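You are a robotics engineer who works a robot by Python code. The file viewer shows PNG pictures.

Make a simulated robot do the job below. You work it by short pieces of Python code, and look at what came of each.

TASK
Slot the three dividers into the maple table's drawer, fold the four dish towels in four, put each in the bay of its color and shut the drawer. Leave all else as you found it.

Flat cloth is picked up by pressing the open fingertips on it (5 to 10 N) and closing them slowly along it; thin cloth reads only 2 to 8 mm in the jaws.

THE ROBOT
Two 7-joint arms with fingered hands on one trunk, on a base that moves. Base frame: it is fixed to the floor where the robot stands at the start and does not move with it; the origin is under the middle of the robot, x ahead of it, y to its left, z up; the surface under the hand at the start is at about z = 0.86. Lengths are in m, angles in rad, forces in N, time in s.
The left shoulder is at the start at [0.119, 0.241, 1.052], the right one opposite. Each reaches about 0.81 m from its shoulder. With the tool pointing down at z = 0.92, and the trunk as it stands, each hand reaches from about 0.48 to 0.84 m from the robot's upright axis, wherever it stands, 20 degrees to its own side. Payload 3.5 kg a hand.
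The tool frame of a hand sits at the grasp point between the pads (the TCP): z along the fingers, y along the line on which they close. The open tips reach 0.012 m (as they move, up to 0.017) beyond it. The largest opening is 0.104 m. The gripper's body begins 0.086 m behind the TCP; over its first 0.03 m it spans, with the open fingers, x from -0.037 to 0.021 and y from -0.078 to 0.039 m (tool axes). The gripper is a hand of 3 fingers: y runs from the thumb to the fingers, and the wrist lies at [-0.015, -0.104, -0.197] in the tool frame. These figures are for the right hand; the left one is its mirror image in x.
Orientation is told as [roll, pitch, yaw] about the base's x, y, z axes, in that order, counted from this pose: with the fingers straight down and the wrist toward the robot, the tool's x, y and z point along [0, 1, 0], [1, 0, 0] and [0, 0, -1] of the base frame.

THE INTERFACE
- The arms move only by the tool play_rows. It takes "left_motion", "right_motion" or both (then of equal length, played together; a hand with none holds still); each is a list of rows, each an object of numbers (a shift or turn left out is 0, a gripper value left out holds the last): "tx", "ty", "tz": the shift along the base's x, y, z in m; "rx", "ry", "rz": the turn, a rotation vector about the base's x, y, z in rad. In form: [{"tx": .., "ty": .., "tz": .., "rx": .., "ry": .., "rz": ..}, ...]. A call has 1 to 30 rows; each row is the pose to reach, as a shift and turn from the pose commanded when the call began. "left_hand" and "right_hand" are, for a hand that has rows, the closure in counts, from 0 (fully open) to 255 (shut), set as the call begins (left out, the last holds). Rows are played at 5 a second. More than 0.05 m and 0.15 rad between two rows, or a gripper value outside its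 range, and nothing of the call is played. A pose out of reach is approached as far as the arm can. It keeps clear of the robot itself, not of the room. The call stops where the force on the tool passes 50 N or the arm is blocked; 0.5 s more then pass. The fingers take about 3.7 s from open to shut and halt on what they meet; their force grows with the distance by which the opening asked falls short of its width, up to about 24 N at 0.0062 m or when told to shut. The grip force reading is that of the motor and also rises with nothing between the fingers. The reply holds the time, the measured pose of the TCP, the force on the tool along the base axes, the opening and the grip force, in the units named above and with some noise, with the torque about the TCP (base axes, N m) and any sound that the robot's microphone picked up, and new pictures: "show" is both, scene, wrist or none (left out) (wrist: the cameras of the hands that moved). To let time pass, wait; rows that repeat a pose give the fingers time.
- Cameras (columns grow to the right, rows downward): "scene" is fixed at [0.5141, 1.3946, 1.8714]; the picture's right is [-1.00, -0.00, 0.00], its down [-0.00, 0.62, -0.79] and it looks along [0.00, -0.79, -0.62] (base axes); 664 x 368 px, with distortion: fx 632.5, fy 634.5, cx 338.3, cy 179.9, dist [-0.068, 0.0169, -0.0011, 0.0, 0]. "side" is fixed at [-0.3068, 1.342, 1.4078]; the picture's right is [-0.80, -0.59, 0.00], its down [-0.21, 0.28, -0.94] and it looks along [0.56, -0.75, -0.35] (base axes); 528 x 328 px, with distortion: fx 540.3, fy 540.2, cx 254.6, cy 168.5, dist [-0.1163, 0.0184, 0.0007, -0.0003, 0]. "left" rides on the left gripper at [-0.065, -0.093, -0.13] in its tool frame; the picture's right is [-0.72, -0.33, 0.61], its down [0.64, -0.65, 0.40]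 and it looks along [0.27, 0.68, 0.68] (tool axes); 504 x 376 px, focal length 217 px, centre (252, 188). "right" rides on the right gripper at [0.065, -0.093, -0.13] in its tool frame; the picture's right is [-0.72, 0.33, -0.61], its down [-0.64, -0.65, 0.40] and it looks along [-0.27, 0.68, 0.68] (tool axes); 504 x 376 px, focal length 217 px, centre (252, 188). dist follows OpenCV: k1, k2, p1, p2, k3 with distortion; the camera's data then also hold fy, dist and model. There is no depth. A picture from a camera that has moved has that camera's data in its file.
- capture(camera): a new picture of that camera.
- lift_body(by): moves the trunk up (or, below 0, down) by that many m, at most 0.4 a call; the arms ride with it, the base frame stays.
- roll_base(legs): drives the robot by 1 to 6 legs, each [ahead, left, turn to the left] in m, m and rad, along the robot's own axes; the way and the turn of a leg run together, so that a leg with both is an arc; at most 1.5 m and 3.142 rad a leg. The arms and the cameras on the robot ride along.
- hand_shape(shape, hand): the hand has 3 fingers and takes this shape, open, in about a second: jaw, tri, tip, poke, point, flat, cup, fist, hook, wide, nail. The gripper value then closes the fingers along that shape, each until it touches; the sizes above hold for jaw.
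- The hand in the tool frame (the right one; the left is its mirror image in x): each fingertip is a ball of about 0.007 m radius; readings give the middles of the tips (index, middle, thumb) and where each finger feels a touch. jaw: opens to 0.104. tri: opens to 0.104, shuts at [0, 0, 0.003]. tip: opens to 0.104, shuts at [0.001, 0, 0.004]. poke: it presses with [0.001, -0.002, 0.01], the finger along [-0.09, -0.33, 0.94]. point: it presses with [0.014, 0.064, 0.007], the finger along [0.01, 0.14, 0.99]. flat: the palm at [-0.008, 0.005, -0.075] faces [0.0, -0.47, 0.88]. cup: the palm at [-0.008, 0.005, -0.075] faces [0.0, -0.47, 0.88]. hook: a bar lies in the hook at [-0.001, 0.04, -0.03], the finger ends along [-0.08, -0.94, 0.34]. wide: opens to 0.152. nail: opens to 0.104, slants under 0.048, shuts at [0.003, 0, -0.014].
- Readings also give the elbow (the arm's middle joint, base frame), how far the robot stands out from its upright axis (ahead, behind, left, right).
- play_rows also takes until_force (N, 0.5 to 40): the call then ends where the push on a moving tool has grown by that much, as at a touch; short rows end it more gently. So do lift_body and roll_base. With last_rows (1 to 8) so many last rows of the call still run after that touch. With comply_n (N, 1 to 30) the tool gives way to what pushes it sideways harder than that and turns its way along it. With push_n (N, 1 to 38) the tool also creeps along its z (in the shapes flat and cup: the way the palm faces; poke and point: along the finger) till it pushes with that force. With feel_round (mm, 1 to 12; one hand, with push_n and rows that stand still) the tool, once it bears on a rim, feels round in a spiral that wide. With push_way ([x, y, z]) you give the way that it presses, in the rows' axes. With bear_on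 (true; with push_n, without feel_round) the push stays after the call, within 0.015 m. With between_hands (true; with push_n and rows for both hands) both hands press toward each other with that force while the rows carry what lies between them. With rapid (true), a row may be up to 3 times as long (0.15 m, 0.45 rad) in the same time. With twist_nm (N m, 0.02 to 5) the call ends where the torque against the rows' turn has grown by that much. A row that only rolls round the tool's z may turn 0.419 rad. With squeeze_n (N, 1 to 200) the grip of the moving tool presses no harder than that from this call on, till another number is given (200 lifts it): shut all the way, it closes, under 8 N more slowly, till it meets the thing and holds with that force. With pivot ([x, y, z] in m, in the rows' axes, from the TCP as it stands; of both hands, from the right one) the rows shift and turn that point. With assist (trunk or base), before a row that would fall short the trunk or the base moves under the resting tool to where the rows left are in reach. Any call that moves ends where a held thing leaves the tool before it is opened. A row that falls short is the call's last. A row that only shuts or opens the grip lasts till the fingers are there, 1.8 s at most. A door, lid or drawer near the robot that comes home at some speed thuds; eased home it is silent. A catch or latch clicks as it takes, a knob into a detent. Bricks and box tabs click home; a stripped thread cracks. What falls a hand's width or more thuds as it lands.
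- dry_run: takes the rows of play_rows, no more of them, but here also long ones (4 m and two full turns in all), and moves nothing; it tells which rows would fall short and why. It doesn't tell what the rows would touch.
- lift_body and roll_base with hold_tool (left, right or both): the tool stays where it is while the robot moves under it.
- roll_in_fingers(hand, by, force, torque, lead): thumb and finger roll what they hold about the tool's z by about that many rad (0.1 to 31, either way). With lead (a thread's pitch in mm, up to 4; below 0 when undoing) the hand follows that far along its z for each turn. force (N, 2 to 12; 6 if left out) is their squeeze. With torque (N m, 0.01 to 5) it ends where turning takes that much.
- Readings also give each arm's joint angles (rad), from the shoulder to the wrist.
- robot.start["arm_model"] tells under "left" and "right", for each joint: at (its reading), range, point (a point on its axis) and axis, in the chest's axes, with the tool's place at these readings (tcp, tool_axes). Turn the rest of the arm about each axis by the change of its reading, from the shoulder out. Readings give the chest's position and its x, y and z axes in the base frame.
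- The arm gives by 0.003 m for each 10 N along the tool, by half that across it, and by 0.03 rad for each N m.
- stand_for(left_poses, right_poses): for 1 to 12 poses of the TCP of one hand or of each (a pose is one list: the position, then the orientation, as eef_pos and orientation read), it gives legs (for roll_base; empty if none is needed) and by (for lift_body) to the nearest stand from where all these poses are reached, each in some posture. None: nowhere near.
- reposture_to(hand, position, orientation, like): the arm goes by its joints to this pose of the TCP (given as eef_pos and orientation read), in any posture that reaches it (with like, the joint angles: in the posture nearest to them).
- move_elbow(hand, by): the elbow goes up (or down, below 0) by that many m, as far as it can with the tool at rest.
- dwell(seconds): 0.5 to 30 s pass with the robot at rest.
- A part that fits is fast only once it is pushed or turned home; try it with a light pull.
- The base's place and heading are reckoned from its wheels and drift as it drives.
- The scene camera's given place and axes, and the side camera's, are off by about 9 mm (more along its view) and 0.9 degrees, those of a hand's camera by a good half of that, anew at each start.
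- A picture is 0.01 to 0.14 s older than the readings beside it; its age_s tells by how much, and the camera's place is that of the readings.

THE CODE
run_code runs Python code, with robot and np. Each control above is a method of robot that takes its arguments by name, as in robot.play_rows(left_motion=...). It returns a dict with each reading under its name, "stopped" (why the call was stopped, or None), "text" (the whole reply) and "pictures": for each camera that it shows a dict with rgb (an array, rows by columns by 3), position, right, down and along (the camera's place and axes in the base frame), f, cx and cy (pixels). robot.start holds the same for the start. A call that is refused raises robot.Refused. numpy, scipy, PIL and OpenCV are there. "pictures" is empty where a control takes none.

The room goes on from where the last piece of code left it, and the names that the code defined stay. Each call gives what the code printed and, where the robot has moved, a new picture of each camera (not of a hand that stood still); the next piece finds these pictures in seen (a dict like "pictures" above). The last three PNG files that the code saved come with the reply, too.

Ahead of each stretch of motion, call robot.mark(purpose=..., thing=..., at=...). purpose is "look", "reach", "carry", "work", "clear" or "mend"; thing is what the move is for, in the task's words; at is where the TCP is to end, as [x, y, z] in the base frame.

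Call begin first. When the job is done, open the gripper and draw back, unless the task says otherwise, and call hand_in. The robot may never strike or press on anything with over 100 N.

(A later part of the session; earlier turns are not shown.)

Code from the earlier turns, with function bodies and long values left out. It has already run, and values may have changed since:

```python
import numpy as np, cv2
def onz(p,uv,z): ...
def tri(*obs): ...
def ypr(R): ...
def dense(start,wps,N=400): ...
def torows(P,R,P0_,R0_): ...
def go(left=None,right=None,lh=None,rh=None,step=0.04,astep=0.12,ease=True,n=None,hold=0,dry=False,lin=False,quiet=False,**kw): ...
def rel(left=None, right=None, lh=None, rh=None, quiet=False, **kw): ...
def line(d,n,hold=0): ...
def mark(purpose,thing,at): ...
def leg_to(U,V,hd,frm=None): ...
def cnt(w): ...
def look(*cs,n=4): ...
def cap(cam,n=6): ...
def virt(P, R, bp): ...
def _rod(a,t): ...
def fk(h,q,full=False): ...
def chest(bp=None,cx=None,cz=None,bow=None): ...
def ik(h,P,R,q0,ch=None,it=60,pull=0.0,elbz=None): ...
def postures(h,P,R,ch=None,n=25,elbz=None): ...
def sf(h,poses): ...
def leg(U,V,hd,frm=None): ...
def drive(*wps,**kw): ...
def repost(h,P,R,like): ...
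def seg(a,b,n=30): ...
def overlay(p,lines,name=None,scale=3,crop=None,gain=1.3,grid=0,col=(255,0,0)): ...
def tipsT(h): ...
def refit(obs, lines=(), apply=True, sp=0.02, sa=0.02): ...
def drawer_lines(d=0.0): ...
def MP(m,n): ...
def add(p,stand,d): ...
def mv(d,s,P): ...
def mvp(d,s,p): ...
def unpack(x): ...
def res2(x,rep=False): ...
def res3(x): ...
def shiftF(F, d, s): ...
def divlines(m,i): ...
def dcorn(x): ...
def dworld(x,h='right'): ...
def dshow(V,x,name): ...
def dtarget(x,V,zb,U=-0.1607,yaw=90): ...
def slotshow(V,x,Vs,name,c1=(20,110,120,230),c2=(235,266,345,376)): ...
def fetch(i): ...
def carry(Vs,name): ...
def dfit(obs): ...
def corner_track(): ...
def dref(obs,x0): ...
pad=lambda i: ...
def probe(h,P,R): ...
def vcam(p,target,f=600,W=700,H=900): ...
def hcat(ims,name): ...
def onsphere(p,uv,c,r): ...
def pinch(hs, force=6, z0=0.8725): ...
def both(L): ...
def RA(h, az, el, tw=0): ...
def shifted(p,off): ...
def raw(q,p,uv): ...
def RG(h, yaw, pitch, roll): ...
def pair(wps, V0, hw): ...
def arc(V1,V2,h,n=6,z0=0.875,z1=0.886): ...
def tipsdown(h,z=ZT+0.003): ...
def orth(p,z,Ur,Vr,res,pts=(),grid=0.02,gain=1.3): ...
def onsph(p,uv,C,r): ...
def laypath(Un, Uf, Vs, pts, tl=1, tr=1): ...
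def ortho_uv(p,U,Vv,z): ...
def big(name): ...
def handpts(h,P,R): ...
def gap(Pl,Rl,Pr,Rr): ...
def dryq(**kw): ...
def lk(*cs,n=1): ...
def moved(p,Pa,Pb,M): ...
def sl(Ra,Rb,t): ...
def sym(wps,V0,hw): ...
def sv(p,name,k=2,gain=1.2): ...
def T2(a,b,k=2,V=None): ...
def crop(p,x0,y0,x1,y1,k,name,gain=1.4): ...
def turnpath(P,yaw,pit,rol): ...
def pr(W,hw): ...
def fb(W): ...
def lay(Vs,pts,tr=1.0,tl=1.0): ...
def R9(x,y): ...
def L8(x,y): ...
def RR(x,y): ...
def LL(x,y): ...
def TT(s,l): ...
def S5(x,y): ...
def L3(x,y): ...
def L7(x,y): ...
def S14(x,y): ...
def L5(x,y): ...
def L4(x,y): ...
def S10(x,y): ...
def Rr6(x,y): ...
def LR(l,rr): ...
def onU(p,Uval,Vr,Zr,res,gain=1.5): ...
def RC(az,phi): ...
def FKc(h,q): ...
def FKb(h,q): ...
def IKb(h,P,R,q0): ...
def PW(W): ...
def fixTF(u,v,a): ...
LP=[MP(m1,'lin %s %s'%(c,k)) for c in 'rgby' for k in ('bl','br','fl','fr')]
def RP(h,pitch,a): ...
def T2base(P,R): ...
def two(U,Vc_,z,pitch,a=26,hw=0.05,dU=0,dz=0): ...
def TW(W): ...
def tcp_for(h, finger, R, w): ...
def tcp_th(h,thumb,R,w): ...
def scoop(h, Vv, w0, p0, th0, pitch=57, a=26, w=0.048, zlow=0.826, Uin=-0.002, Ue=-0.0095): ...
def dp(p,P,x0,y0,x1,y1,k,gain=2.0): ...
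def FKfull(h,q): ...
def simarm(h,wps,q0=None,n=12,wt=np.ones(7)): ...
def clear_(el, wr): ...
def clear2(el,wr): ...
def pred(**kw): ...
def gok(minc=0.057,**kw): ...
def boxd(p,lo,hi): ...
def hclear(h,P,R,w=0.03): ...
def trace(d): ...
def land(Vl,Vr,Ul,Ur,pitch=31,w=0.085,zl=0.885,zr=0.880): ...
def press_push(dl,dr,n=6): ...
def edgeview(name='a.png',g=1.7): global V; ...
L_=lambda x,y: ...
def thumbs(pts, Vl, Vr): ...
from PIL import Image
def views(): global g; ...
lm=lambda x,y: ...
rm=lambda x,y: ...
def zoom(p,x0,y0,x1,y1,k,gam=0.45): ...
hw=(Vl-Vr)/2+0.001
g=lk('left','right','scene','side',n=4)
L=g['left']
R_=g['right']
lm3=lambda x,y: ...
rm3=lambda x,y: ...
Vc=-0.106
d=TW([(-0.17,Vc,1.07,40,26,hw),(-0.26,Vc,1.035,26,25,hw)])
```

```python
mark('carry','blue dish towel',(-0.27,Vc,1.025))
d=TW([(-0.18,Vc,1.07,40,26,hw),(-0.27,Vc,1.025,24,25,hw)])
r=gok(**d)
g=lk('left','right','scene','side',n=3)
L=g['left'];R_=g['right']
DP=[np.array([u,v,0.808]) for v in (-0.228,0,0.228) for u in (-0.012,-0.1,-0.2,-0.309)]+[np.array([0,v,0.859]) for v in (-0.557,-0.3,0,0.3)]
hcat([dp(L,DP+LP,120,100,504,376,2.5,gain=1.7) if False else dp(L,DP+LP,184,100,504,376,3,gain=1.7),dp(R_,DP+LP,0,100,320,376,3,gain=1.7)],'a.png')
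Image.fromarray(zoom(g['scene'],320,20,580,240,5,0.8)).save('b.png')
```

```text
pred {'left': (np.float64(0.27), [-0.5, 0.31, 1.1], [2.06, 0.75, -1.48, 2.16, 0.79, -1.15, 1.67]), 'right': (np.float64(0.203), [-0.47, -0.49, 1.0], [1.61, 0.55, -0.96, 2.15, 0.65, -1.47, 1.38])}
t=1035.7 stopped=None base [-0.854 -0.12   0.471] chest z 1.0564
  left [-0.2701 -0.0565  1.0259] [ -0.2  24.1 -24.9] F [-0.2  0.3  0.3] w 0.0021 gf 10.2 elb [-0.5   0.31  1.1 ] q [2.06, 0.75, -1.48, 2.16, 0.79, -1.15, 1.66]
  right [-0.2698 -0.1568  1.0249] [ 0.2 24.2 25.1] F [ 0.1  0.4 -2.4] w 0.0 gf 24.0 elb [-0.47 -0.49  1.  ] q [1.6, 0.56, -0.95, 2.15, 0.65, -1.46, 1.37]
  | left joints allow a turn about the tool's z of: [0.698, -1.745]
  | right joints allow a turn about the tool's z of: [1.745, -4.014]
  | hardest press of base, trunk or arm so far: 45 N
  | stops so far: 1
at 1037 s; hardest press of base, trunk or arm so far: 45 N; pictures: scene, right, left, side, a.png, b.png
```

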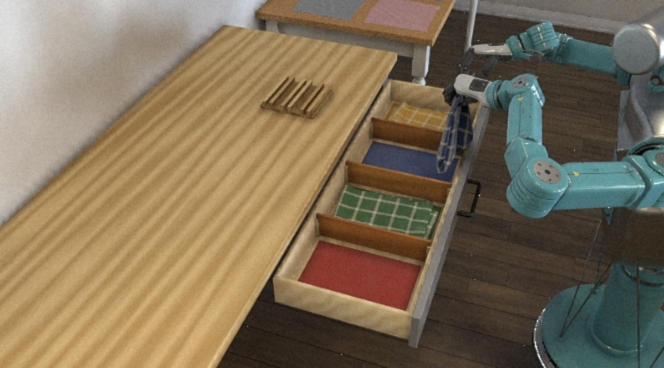

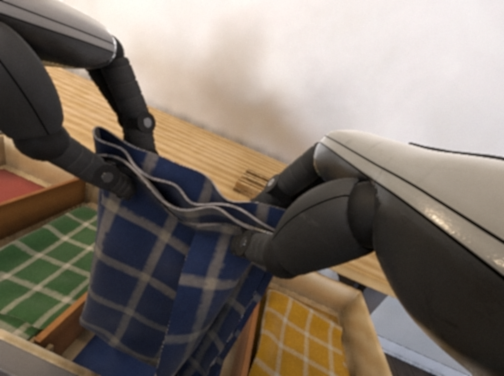

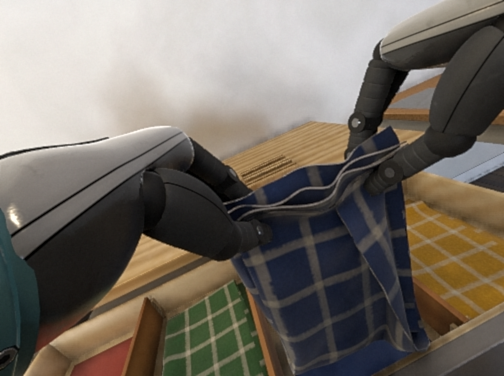

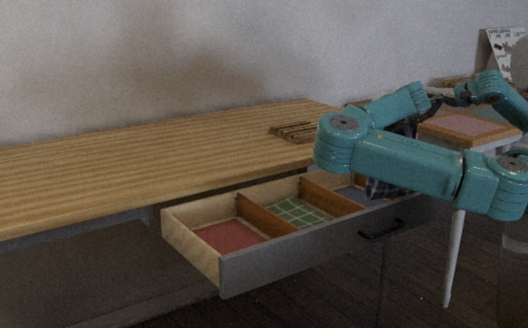

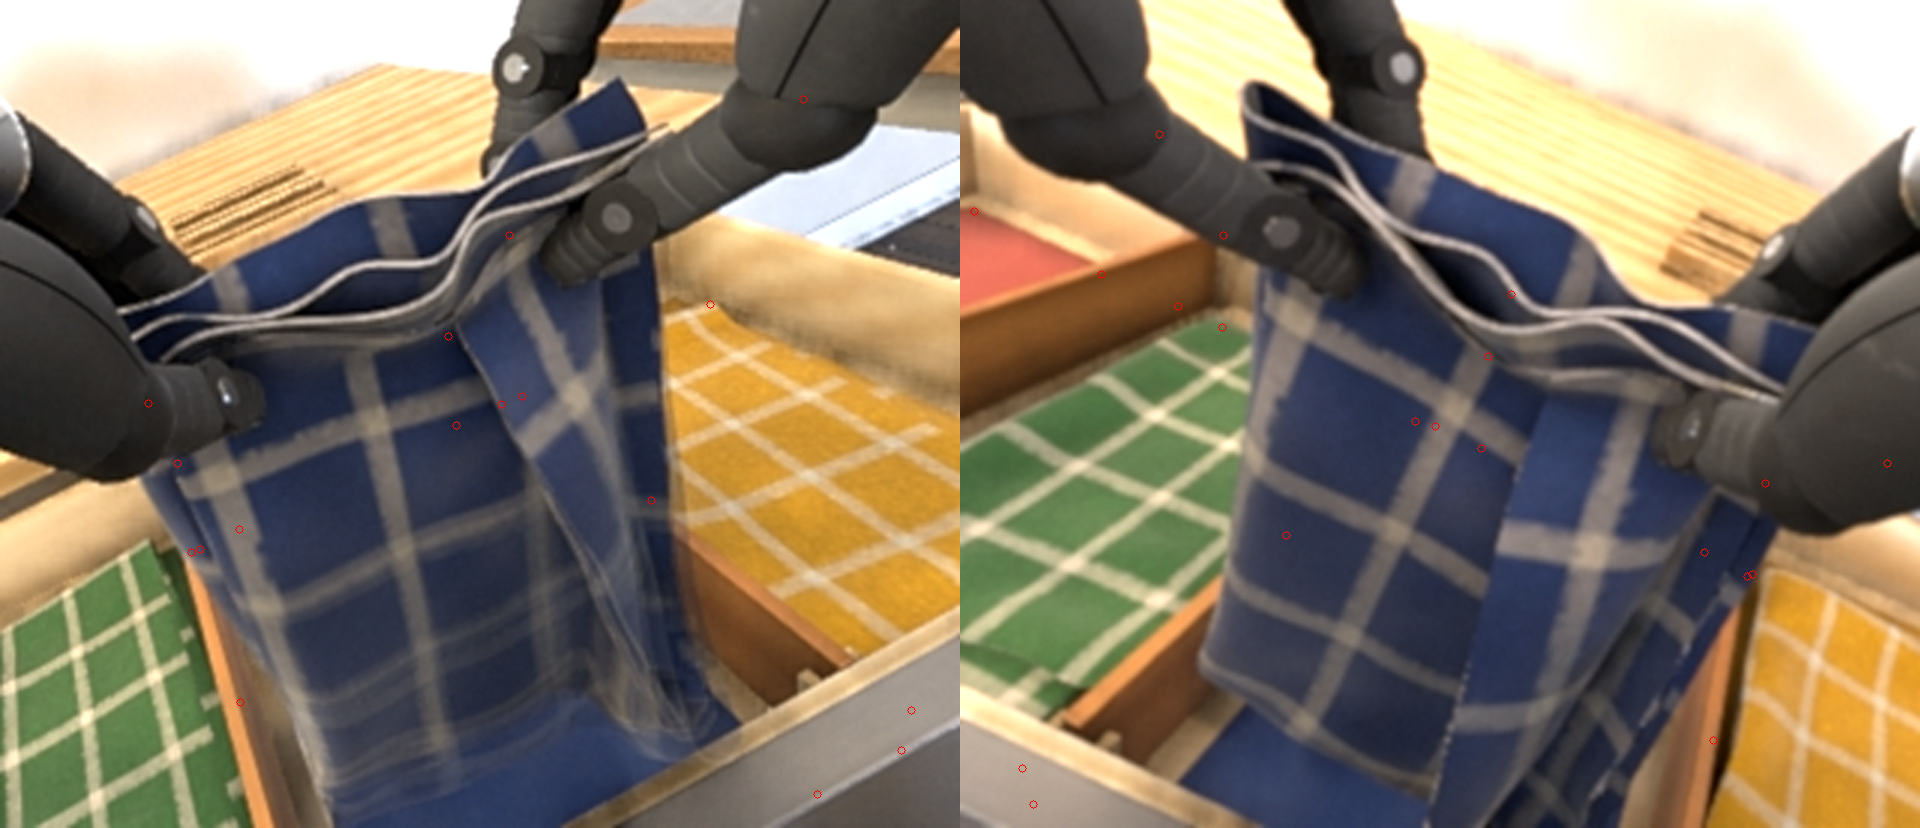

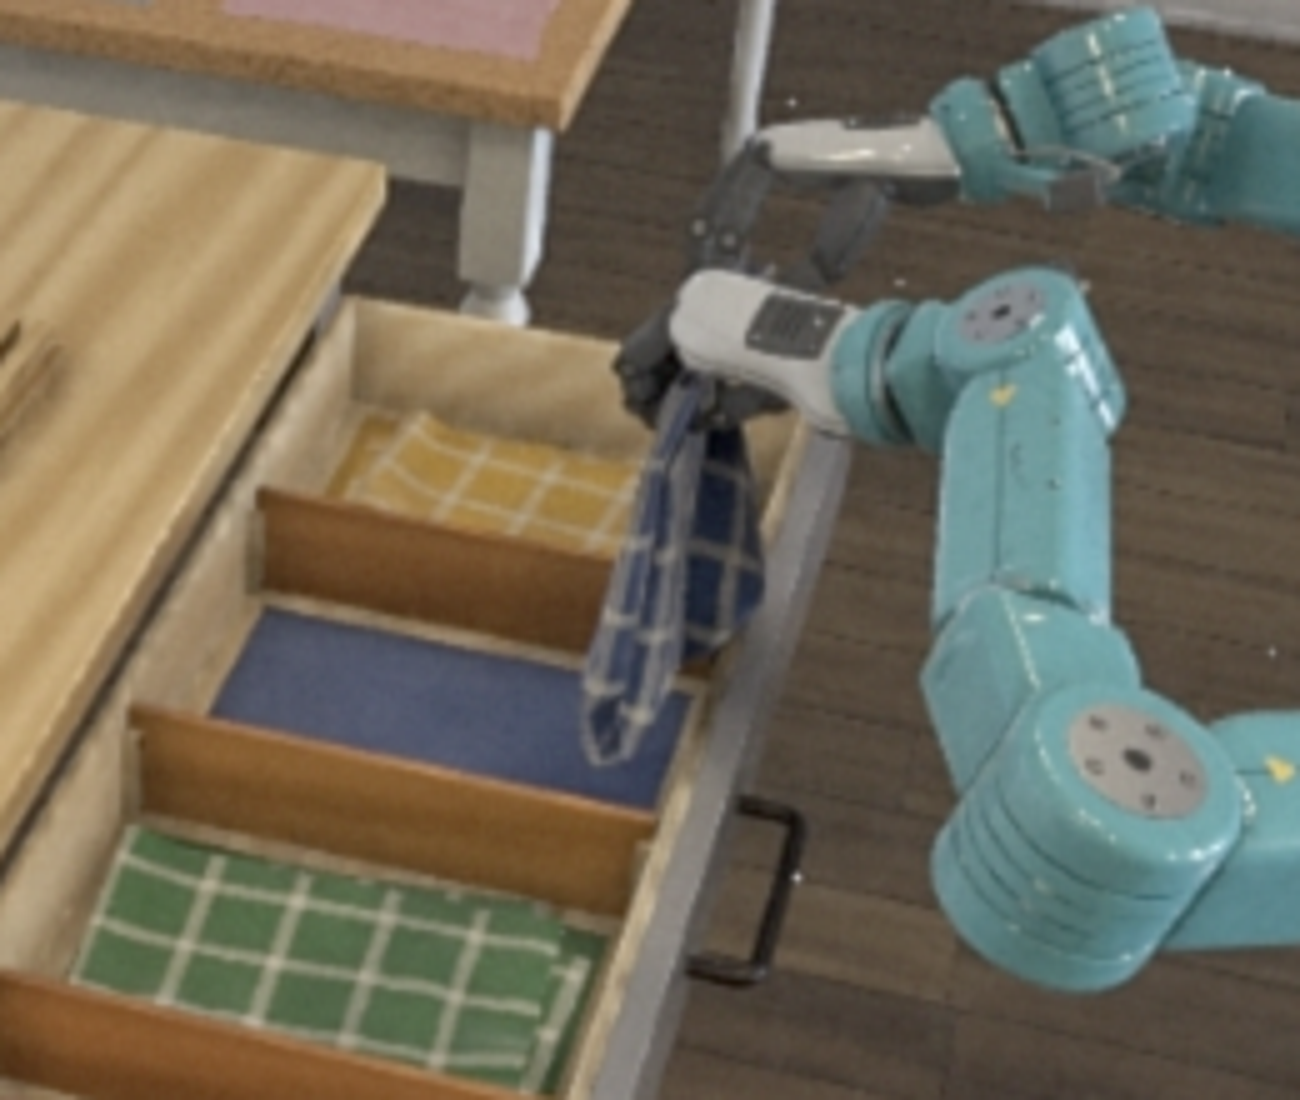

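```python
g=lk('left','right','scene',n=1)
L=g['left'];R_=g['right']
print('div -0.228 front',onz(L,(184+845/3,100+660/3),0.808),onz(L,(184+690/3,100+537/3),0.808))
print('div 0 front',onz(R_,((1068-960)/3,100+720/3),0.808),onz(R_,((1210-960)/3,100+594/3),0.808), onz(L,(184+260/3,100+800/3),0.808))
print('front wall inner top',onz(L,(184+565/3,100+825/3),0.808),onz(L,(184+955/3,100+608/3),0.808),onz(R_,(0,100+668/3),0.808),onz(R_,((1270-960)/3,100+826/3),0.808))
hcat([onU(L,-0.26,(-0.26,0.04),(0.78,1.06),0.00045,gain=2.2),onU(R_,-0.26,(-0.26,0.04),(0.78,1.06),0.00045,gain=2.0)],'a.png')
hcat([zoom(L,184,100,504,376,3,0.6),zoom(R_,0,100,320,376,3,0.6)],'b.png')
for Vc_,al,ar in [(-0.106,25,25),(-0.106,21,29),(-0.110,25,25)]:
    print(Vc_,al,ar,hclear('left',np.array([-0.10,Vc_+hw,0.786]),RP('left',15,al),0.033),hclear('right',np.array([-0.10,Vc_-hw,0.786]),RP('right',15,ar),0.033))
```

```text
div -0.228 front [-0.2895 -0.2267  0.808 ] [-0.2249 -0.2255  0.808 ]
div 0 front [-0.2936  0.0018  0.808 ] [-0.238   0.0022  0.808 ] [-0.2434  0.0019  0.808 ]
front wall inner top [-0.2949 -0.1033  0.808 ] [-0.2906 -0.2734  0.808 ] [-0.2943  0.0456  0.808 ] [-0.2944 -0.0806  0.808 ]
-0.106 25 25 (np.float64(0.011), 3, 5) (np.float64(0.025), 3, 6)
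-0.106 21 29 (np.float64(0.016), 3, 5) (np.float64(0.02), 3, 6)
-0.11 25 25 (np.float64(0.014), 3, 5) (np.float64(0.021), 3, 6)
at 1037 s; hardest press of base, trunk or arm so far: 45 N; pictures: a.png, b.png
```

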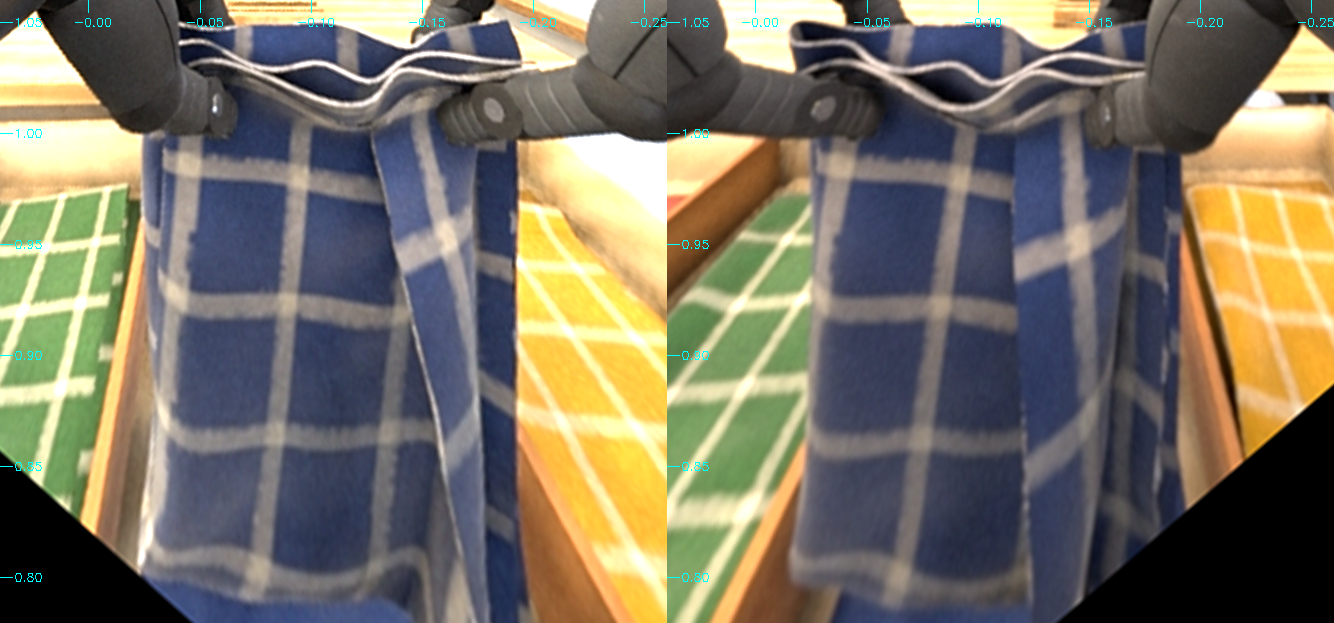

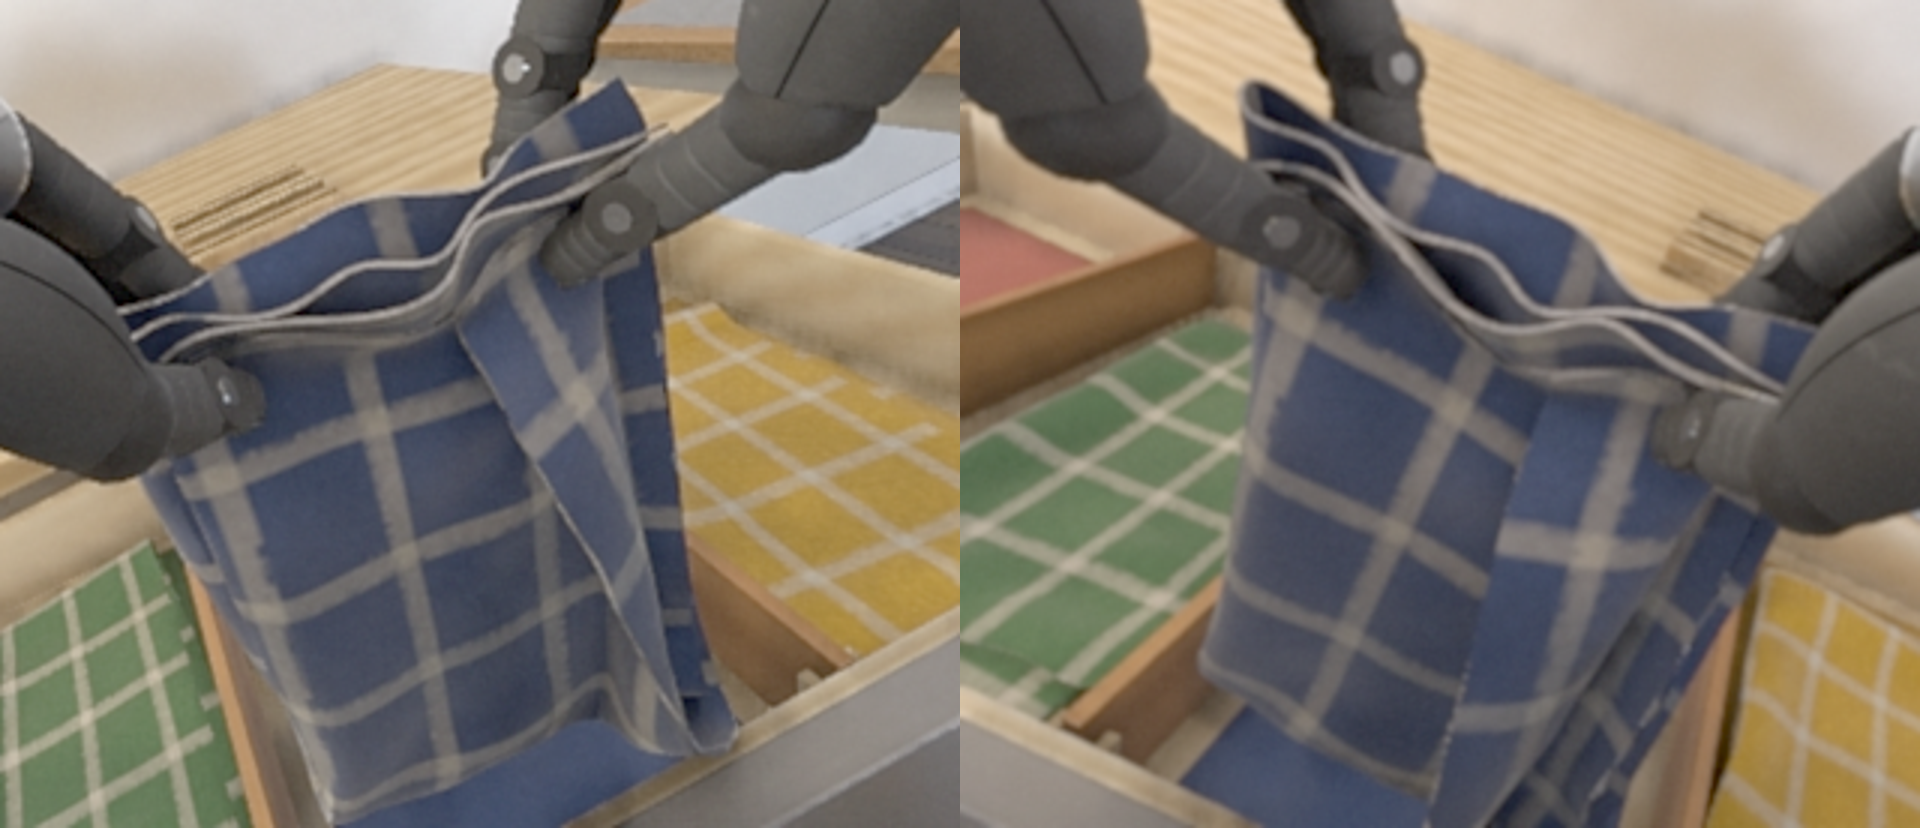

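```python
lq=lambda x,y:(184+x/3,100+y/3)
rq=lambda x,y:((x-960)/3,100+y/3)
print('yellow far right (−0.060,−0.435)',onz(L,lq(716,305),0.752))
print('yellow far left (−0.042,−0.26)',onz(R_,rq(1768,572),0.752))
print('green far right',onz(L,lq(150,542),0.752),'far left',onz(R_,rq(1205,318),0.752))
print('back wall outer top',onz(L,lq(0,521),0.808),onz(R_,rq(1850,533),0.808),onz(R_,rq(1918,570),0.808),onz(R_,rq(1000,113),0.808))
print('panel outer top',onz(L,lq(765,826),0.8255),onz(L,lq(958,722),0.8255),onz(R_,rq(962,790),0.8255))
print('panel inner top',onz(L,lq(608,826),0.8255),onz(L,lq(958,635),0.8255),onz(R_,rq(962,695),0.8255),onz(R_,rq(1215,826),0.8255))
print('tail left',tri((L,lq(335,820)),(R_,rq(1202,668))),'tail s1',tri((L,lq(450,775)),(R_,rq(1303,722))))
```

```text
yellow far right (−0.060,−0.435) [-0.0457 -0.4249  0.752 ]
yellow far left (−0.042,−0.26) [-0.0327 -0.2574  0.752 ]
green far right [-0.015   0.0466  0.752 ] far left [-0.0404  0.2096  0.752 ]
back wall outer top [0.0144 0.1462 0.808 ] [-0.0235 -0.2964  0.808 ] [-0.0292 -0.3482  0.808 ] [0.0099 0.4583 0.808 ]
panel outer top [-0.3234 -0.1541  0.8255] [-0.3227 -0.2255  0.8255] [-0.3242 -0.0013  0.8255]
panel inner top [-0.3069 -0.1128  0.8255] [-0.3044 -0.2525  0.8255] [-0.3062  0.0253  0.8255] [-0.3065 -0.0701  0.8255]
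tail left (array([-0.2705, -0.0273,  0.8248]), [0.2, 0.2]) tail s1 (array([-0.2761, -0.0735,  0.8318]), [1.3, 1.4])
at 1037 s; hardest press of base, trunk or arm so far: 45 N; pictures: none, as the robot has not moved
```

```python
fixTF(0.016,0.002,0)
def TW2(W):
    return dict(left=[(np.array([u,v+hw_,z]),RP('left',p,al)) for u,v,z,p,al,ar,hw_ in W],
                right=[(np.array([u,v-hw_,z]),RP('right',p,ar)) for u,v,z,p,al,ar,hw_ in W])
Vc=-0.104
W=[(-0.274,Vc,0.995,22,24,26,hw),(-0.282,Vc,0.957,20,23,27,hw),(-0.262,Vc,0.933,19,22,28,hw),(-0.222,Vc,0.897,18,21,29,hw),(-0.17,Vc,0.852,16,21,29,hw)]
W2=[(-0.125,Vc,0.812,14,21,29,hw),(-0.095,Vc,0.786,12,21,29,hw)]
dd=TW2(W+W2); print(dryq(**dd)); print(pred(**dd))
for h in ('left','right'): print(h,[hclear(h,e[0],e[1],0.033) for e in dd[h][-3:]])
mark('carry','blue dish towel',(-0.17,Vc,0.852))
r=gok(**TW2(W),step=0.02)
views()
```

```text
every row is in reach
{'left': (np.float64(0.131), [-0.46, 0.18, 1.01], [1.72, 0.3, -1.74, 1.0, 1.0, -0.51, 1.18]), 'right': (np.float64(0.105), [-0.47, -0.41, 0.94], [1.43, 0.25, -1.15, 0.96, 0.85, -0.61, 0.86])}
left [(np.float64(0.053), 0, 5), (np.float64(0.03), 7, 5), (np.float64(0.016), 3, 5)]
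right [(np.float64(0.067), 1, 6), (np.float64(0.039), 3, 6), (np.float64(0.024), 3, 6)]
pred {'left': (np.float64(0.169), [-0.48, 0.26, 1.03], [1.79, 0.55, -1.66, 1.6, 0.66, -0.8, 1.54]), 'right': (np.float64(0.143), [-0.49, -0.47, 0.93], [1.36, 0.47, -1.08, 1.58, 0.58, -0.9, 1.2])}
t=1040.1 stopped=None base [-0.87  -0.122  0.471] chest z 1.0549
  left [-0.1695 -0.0544  0.8514] [ -0.   16.1 -21. ] F [-0.6  1.1  0.8] w 0.0021 gf 11.0 elb [-0.48  0.26  1.03] q [1.78, 0.55, -1.65, 1.6, 0.65, -0.8, 1.53]
  right [-0.1705 -0.1539  0.8518] [ 0.1 15.9 28.8] F [ 0.1  0.5 -2.5] w 0.0 gf 24.0 elb [-0.49 -0.47  0.93] q [1.37, 0.47, -1.09, 1.59, 0.58, -0.9, 1.21]
  | left joints allow a turn about the tool's z of: [0.524, -1.92]
  | right joints allow a turn about the tool's z of: [1.92, -0.524]
  | hardest press of base, trunk or arm so far: 45 N
  | stops so far: 1
at 1040 s; hardest press of base, trunk or arm so far: 45 N; pictures: scene, right, left, side, a.png, c.png
```

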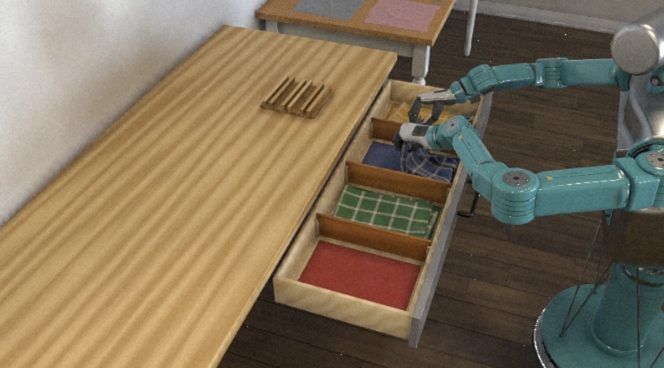

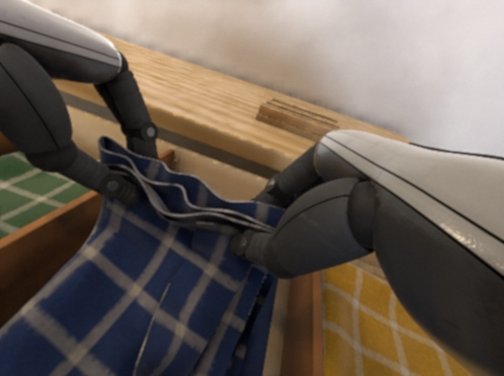

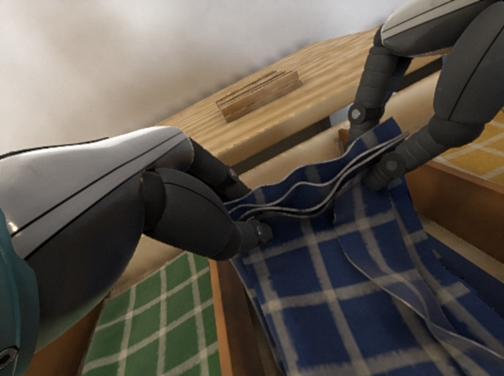

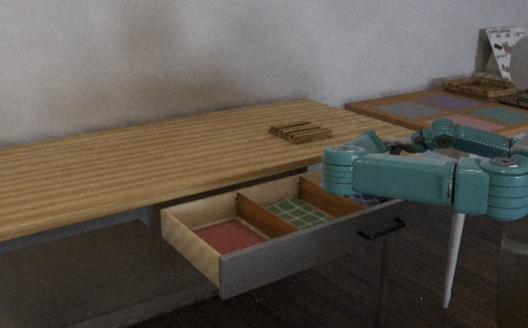

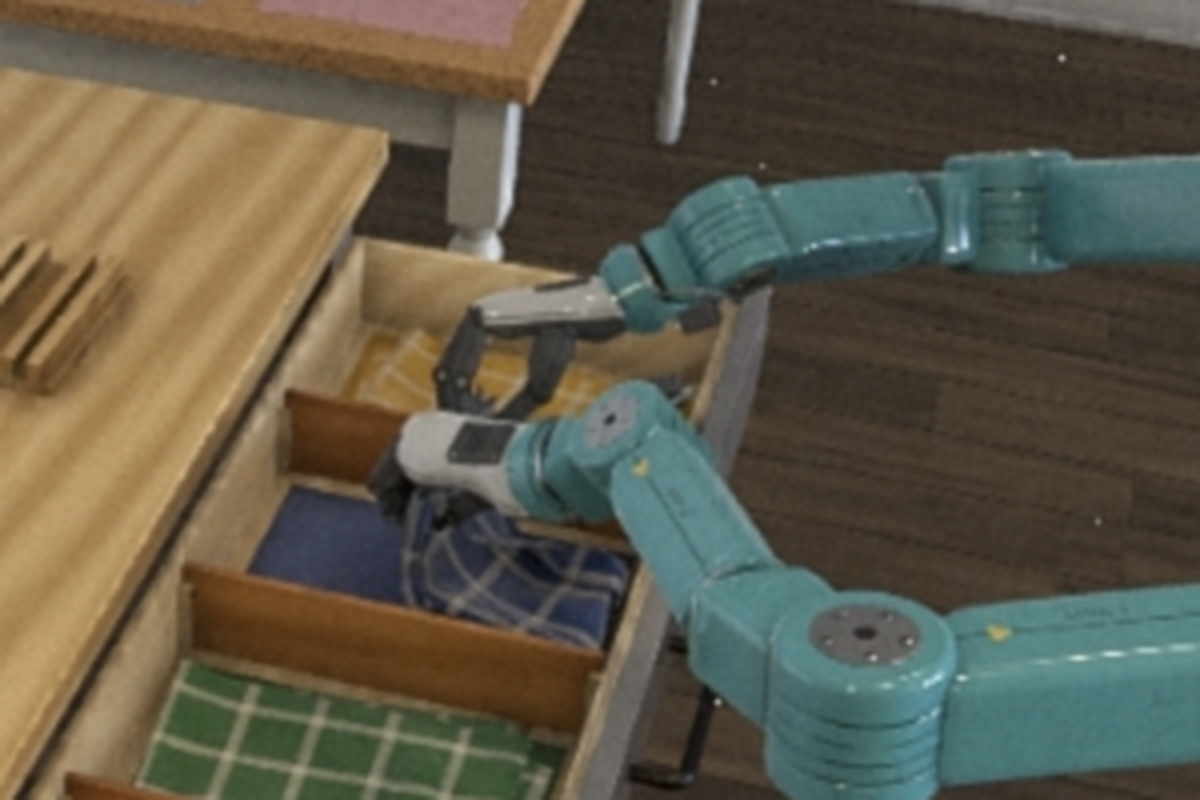

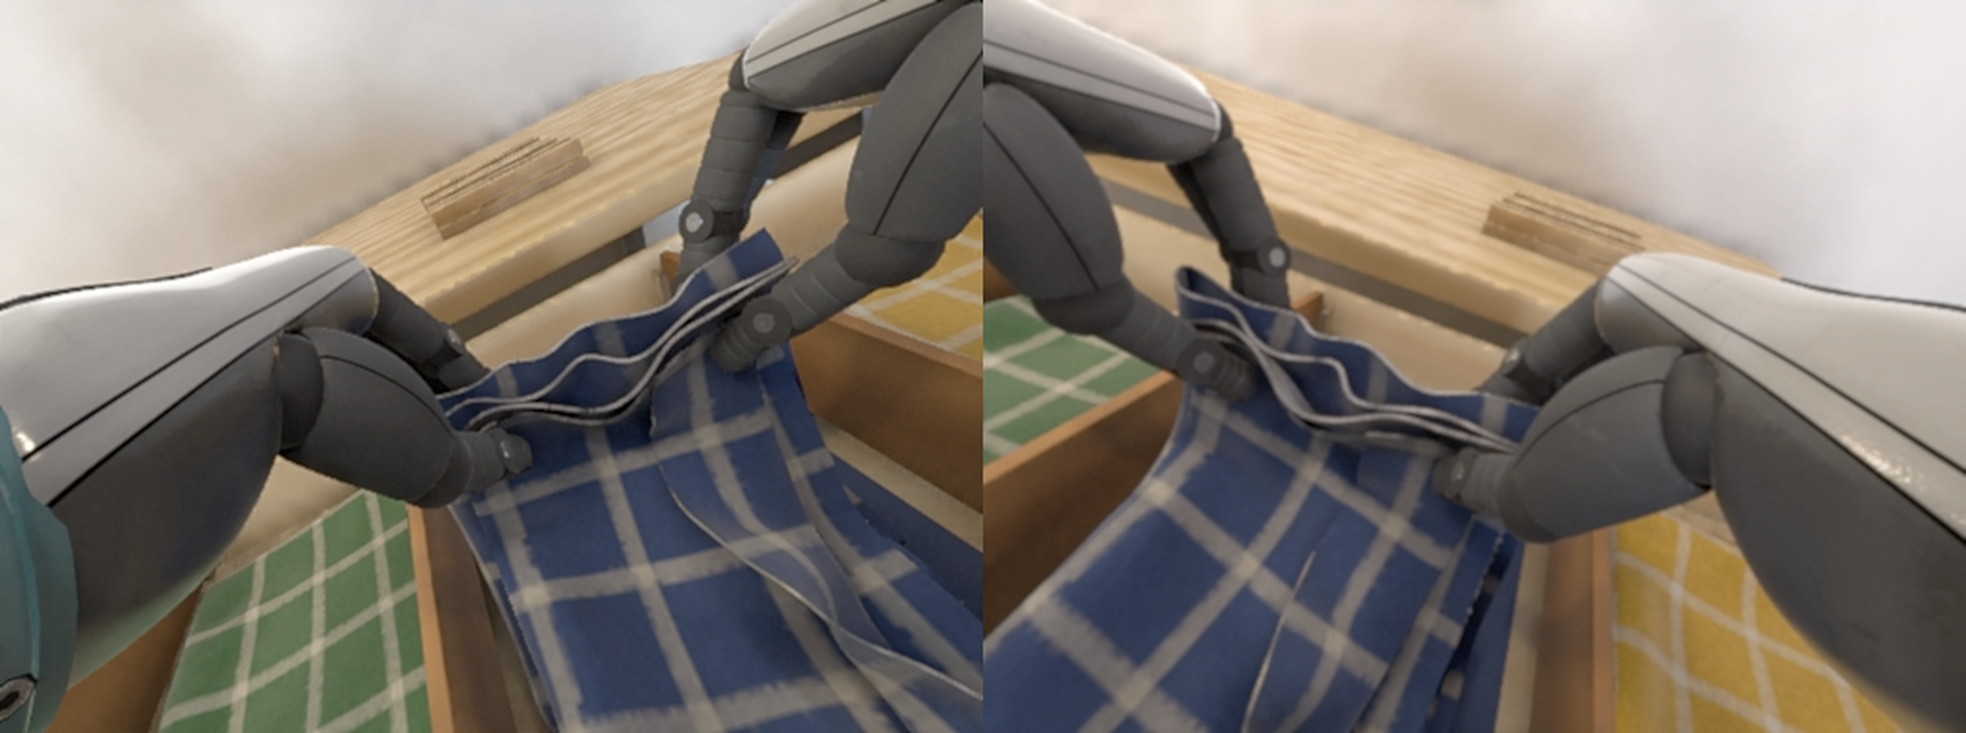

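```python
mark('carry','blue dish towel',(-0.095,Vc,0.786))
r=gok(**TW2(W2),step=0.02)
views()
```

```text
pred {'left': (np.float64(0.13), [-0.46, 0.19, 1.0], [1.71, 0.3, -1.72, 1.0, 0.99, -0.52, 1.18]), 'right': (np.float64(0.105), [-0.47, -0.41, 0.94], [1.44, 0.25, -1.15, 0.97, 0.85, -0.61, 0.87])}
t=1042.7 stopped=None base [-0.87  -0.122  0.471] chest z 1.0553
  left [-0.0953 -0.0527  0.7859] [  0.4  12.  -21.2] F [-0.7  0.7  0.7] w 0.0021 gf 10.2 elb [-0.46  0.19  1.  ] q [1.71, 0.3, -1.71, 1.01, 0.98, -0.52, 1.19]
  right [-0.0948 -0.1541  0.7868] [-0.5 12.  29. ] F [-0.2  0.9 -1.9] w 0.0 gf 23.7 elb [-0.47 -0.41  0.94] q [1.42, 0.25, -1.13, 0.97, 0.83, -0.62, 0.88]
  | left joints allow a turn about the tool's z of: [0.175, -1.047]
  | right joints allow a turn about the tool's z of: [1.047, -0.175]
  | hardest press of base, trunk or arm so far: 45 N
  | stops so far: 1
at 1046 s; hardest press of base, trunk or arm so far: 45 N; pictures: scene, right, left, side, a.png, c.png
```

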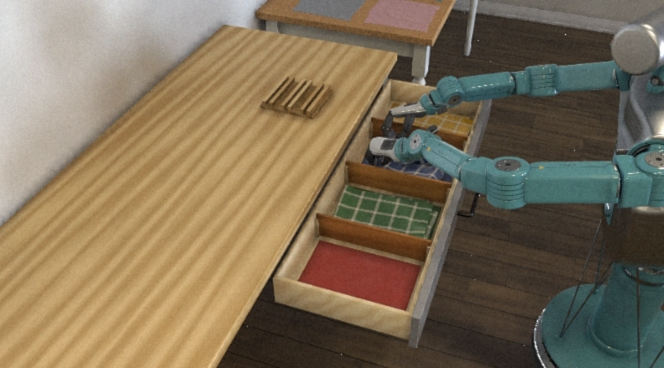

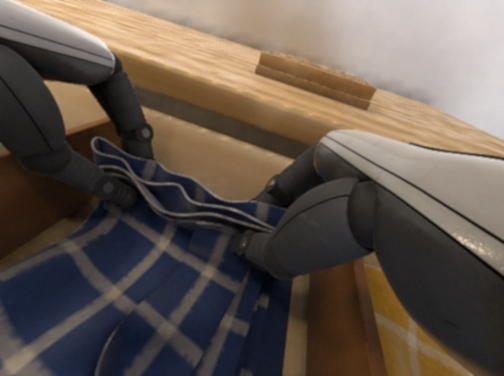

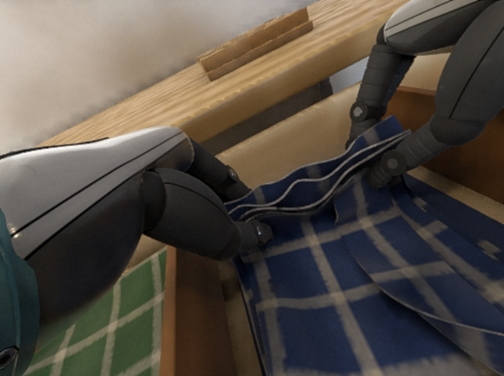

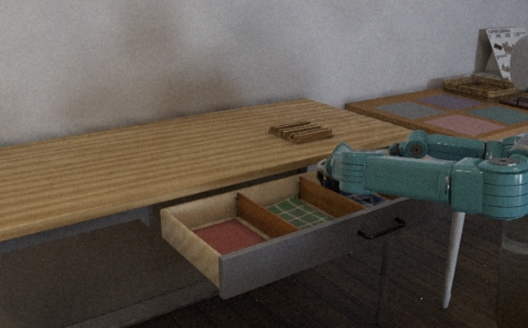

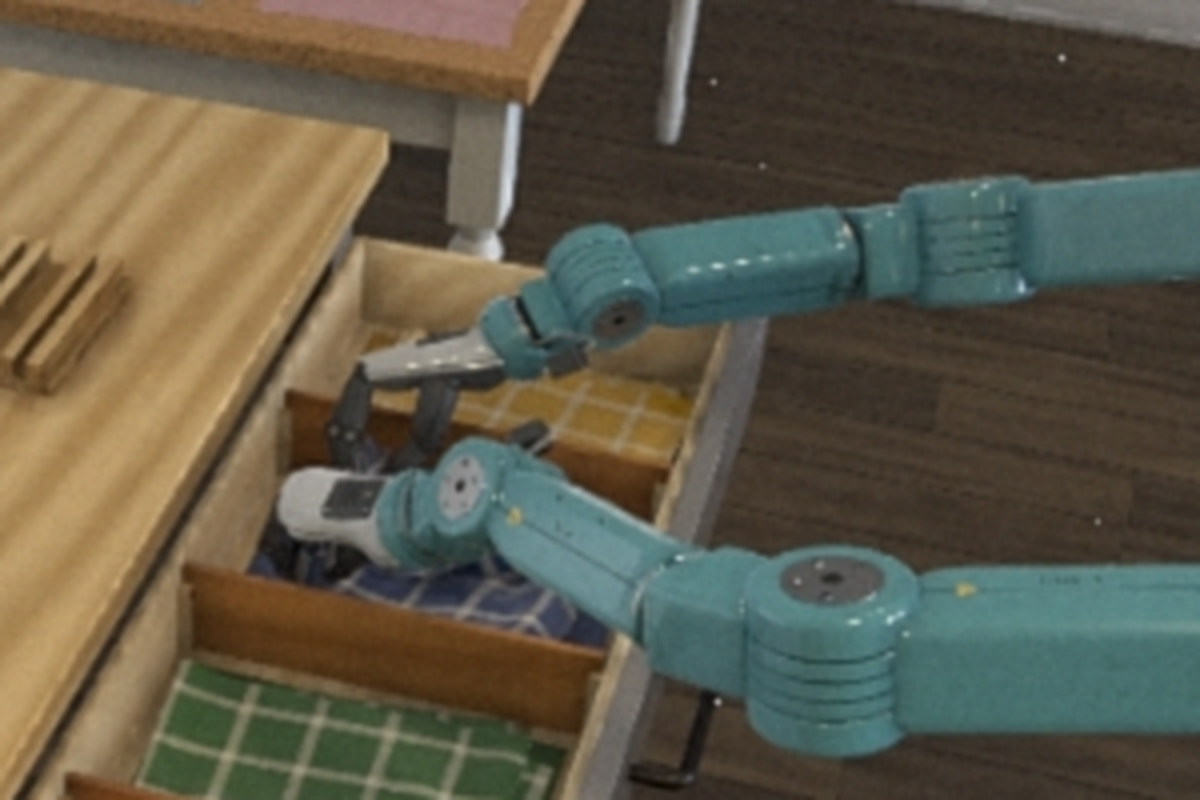

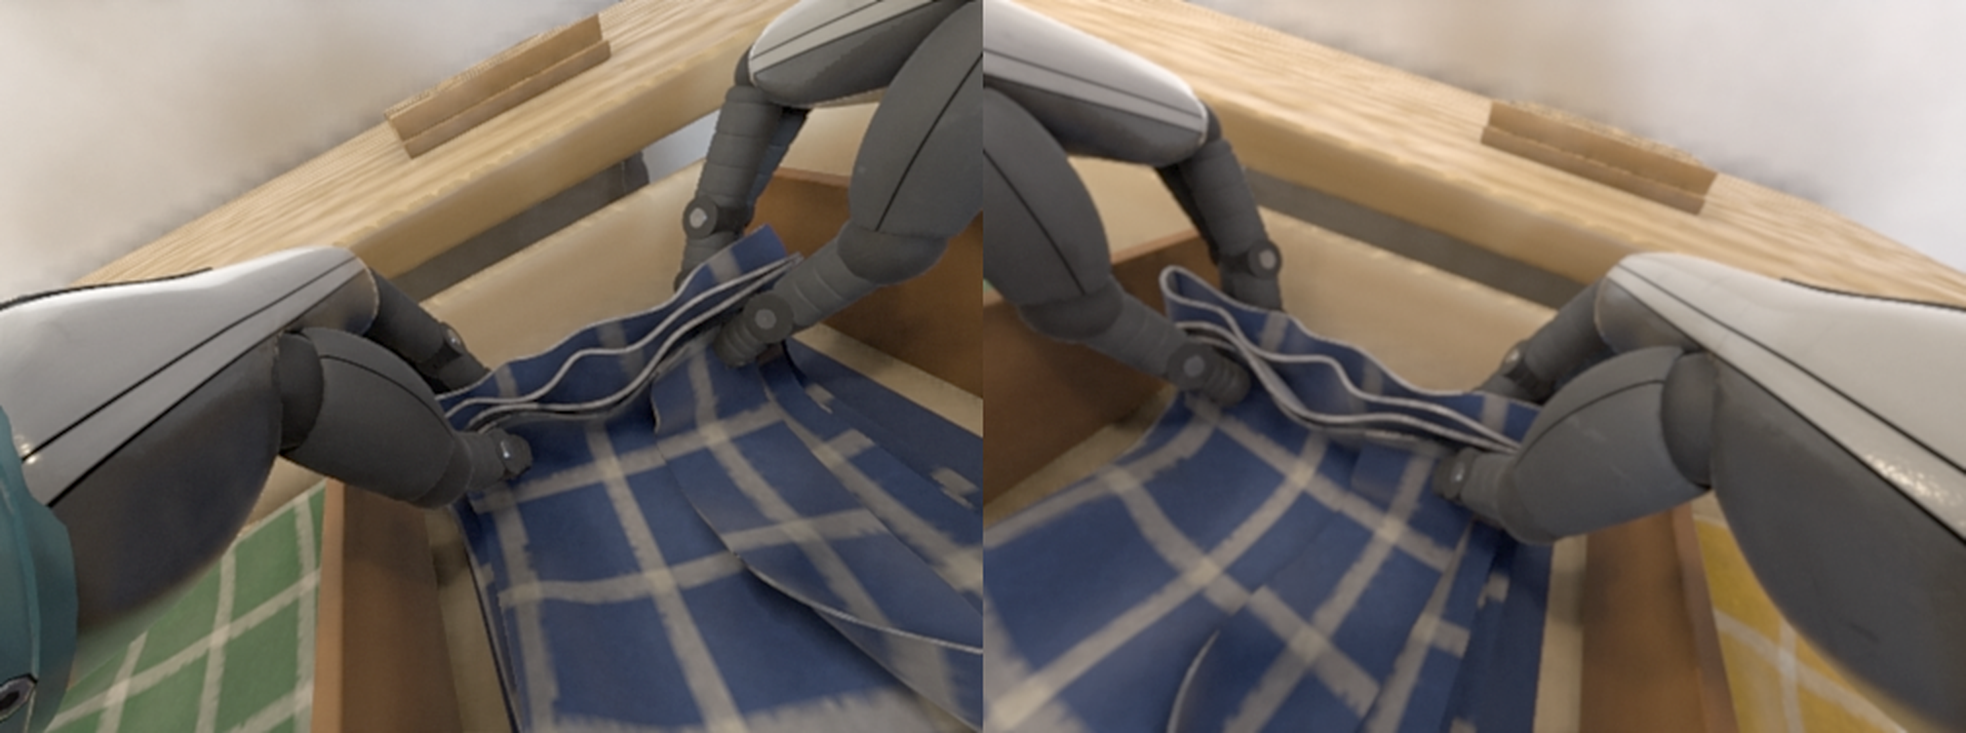

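```python
W3=[(-0.085,Vc,0.797,15,21,29,hw),(-0.076,Vc,0.82,18,22,28,hw),(-0.078,Vc,0.85,20,23,27,hw),(-0.12,Vc,0.89,16,25,25,hw+0.003),(-0.17,Vc,0.91,12,25,25,hw+0.006)]
dd=TW2(W3)
for h in ('left','right'): print(h,[hclear(h,e[0],e[1],0.033) for e in dd[h]])
print(dryq(**dd))
mark('clear','blue dish towel',(-0.17,Vc,0.91))
r=gok(**TW2([(-0.094,Vc,0.786,13,21,29,hw)]),lh=cnt(0.033),rh=cnt(0.033),n=5,quiet=True)
r=gok(**TW2(W3),step=0.02)
views()
hcat([orth(g['left'],0.75,(-0.34,0.0),(-0.25,0.03),0.0004,gain=2.0),orth(g['right'],0.75,(-0.34,0.0),(-0.25,0.03),0.0004,gain=2.0)],'b.png')
```

```text
left [(np.float64(0.022), 3, 5), (np.float64(0.033), 2, 5), (np.float64(0.04), 7, 3), (np.float64(0.078), 0, 5), (np.float64(0.096), 0, 5)]
right [(np.float64(0.028), 3, 6), (np.float64(0.034), 7, 3), (np.float64(0.039), 7, 3), (np.float64(0.091), 0, 6), (np.float64(0.106), 0, 6)]
every row is in reach
pred {'left': (np.float64(0.129), [-0.49, 0.27, 1.06], [1.91, 0.58, -1.63, 1.58, 0.96, -0.79, 1.38]), 'right': (np.float64(0.102), [-0.48, -0.46, 0.97], [1.53, 0.45, -1.07, 1.56, 0.75, -1.1, 1.14])}
t=1051.7 stopped=None base [-0.87  -0.122  0.471] chest z 1.0548
  left [-0.17   -0.0486  0.9101] [  0.2  12.2 -25.1] F [-0.1  1.   0.3] w 0.0328 gf 0.1 elb [-0.48  0.27  1.07] q [1.92, 0.58, -1.65, 1.59, 0.96, -0.78, 1.4]
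  right [-0.1695 -0.1595  0.9097] [-0.3 12.2 24.8] F [-0.3  0.2 -1.3] w 0.0349 gf 0.1 elb [-0.47 -0.47  0.98] q [1.55, 0.45, -1.11, 1.57, 0.75, -1.09, 1.17]
  | left joints allow a turn about the tool's z of: [0.349, -1.745]
  | right joints allow a turn about the tool's z of: [1.745, -1.571]
  | hardest press of base, trunk or arm so far: 45 N
  | stops so far: 1
at 1052 s; hardest press of base, trunk or arm so far: 45 N; pictures: scene, right, left, side, a.png, c.png, b.png
```

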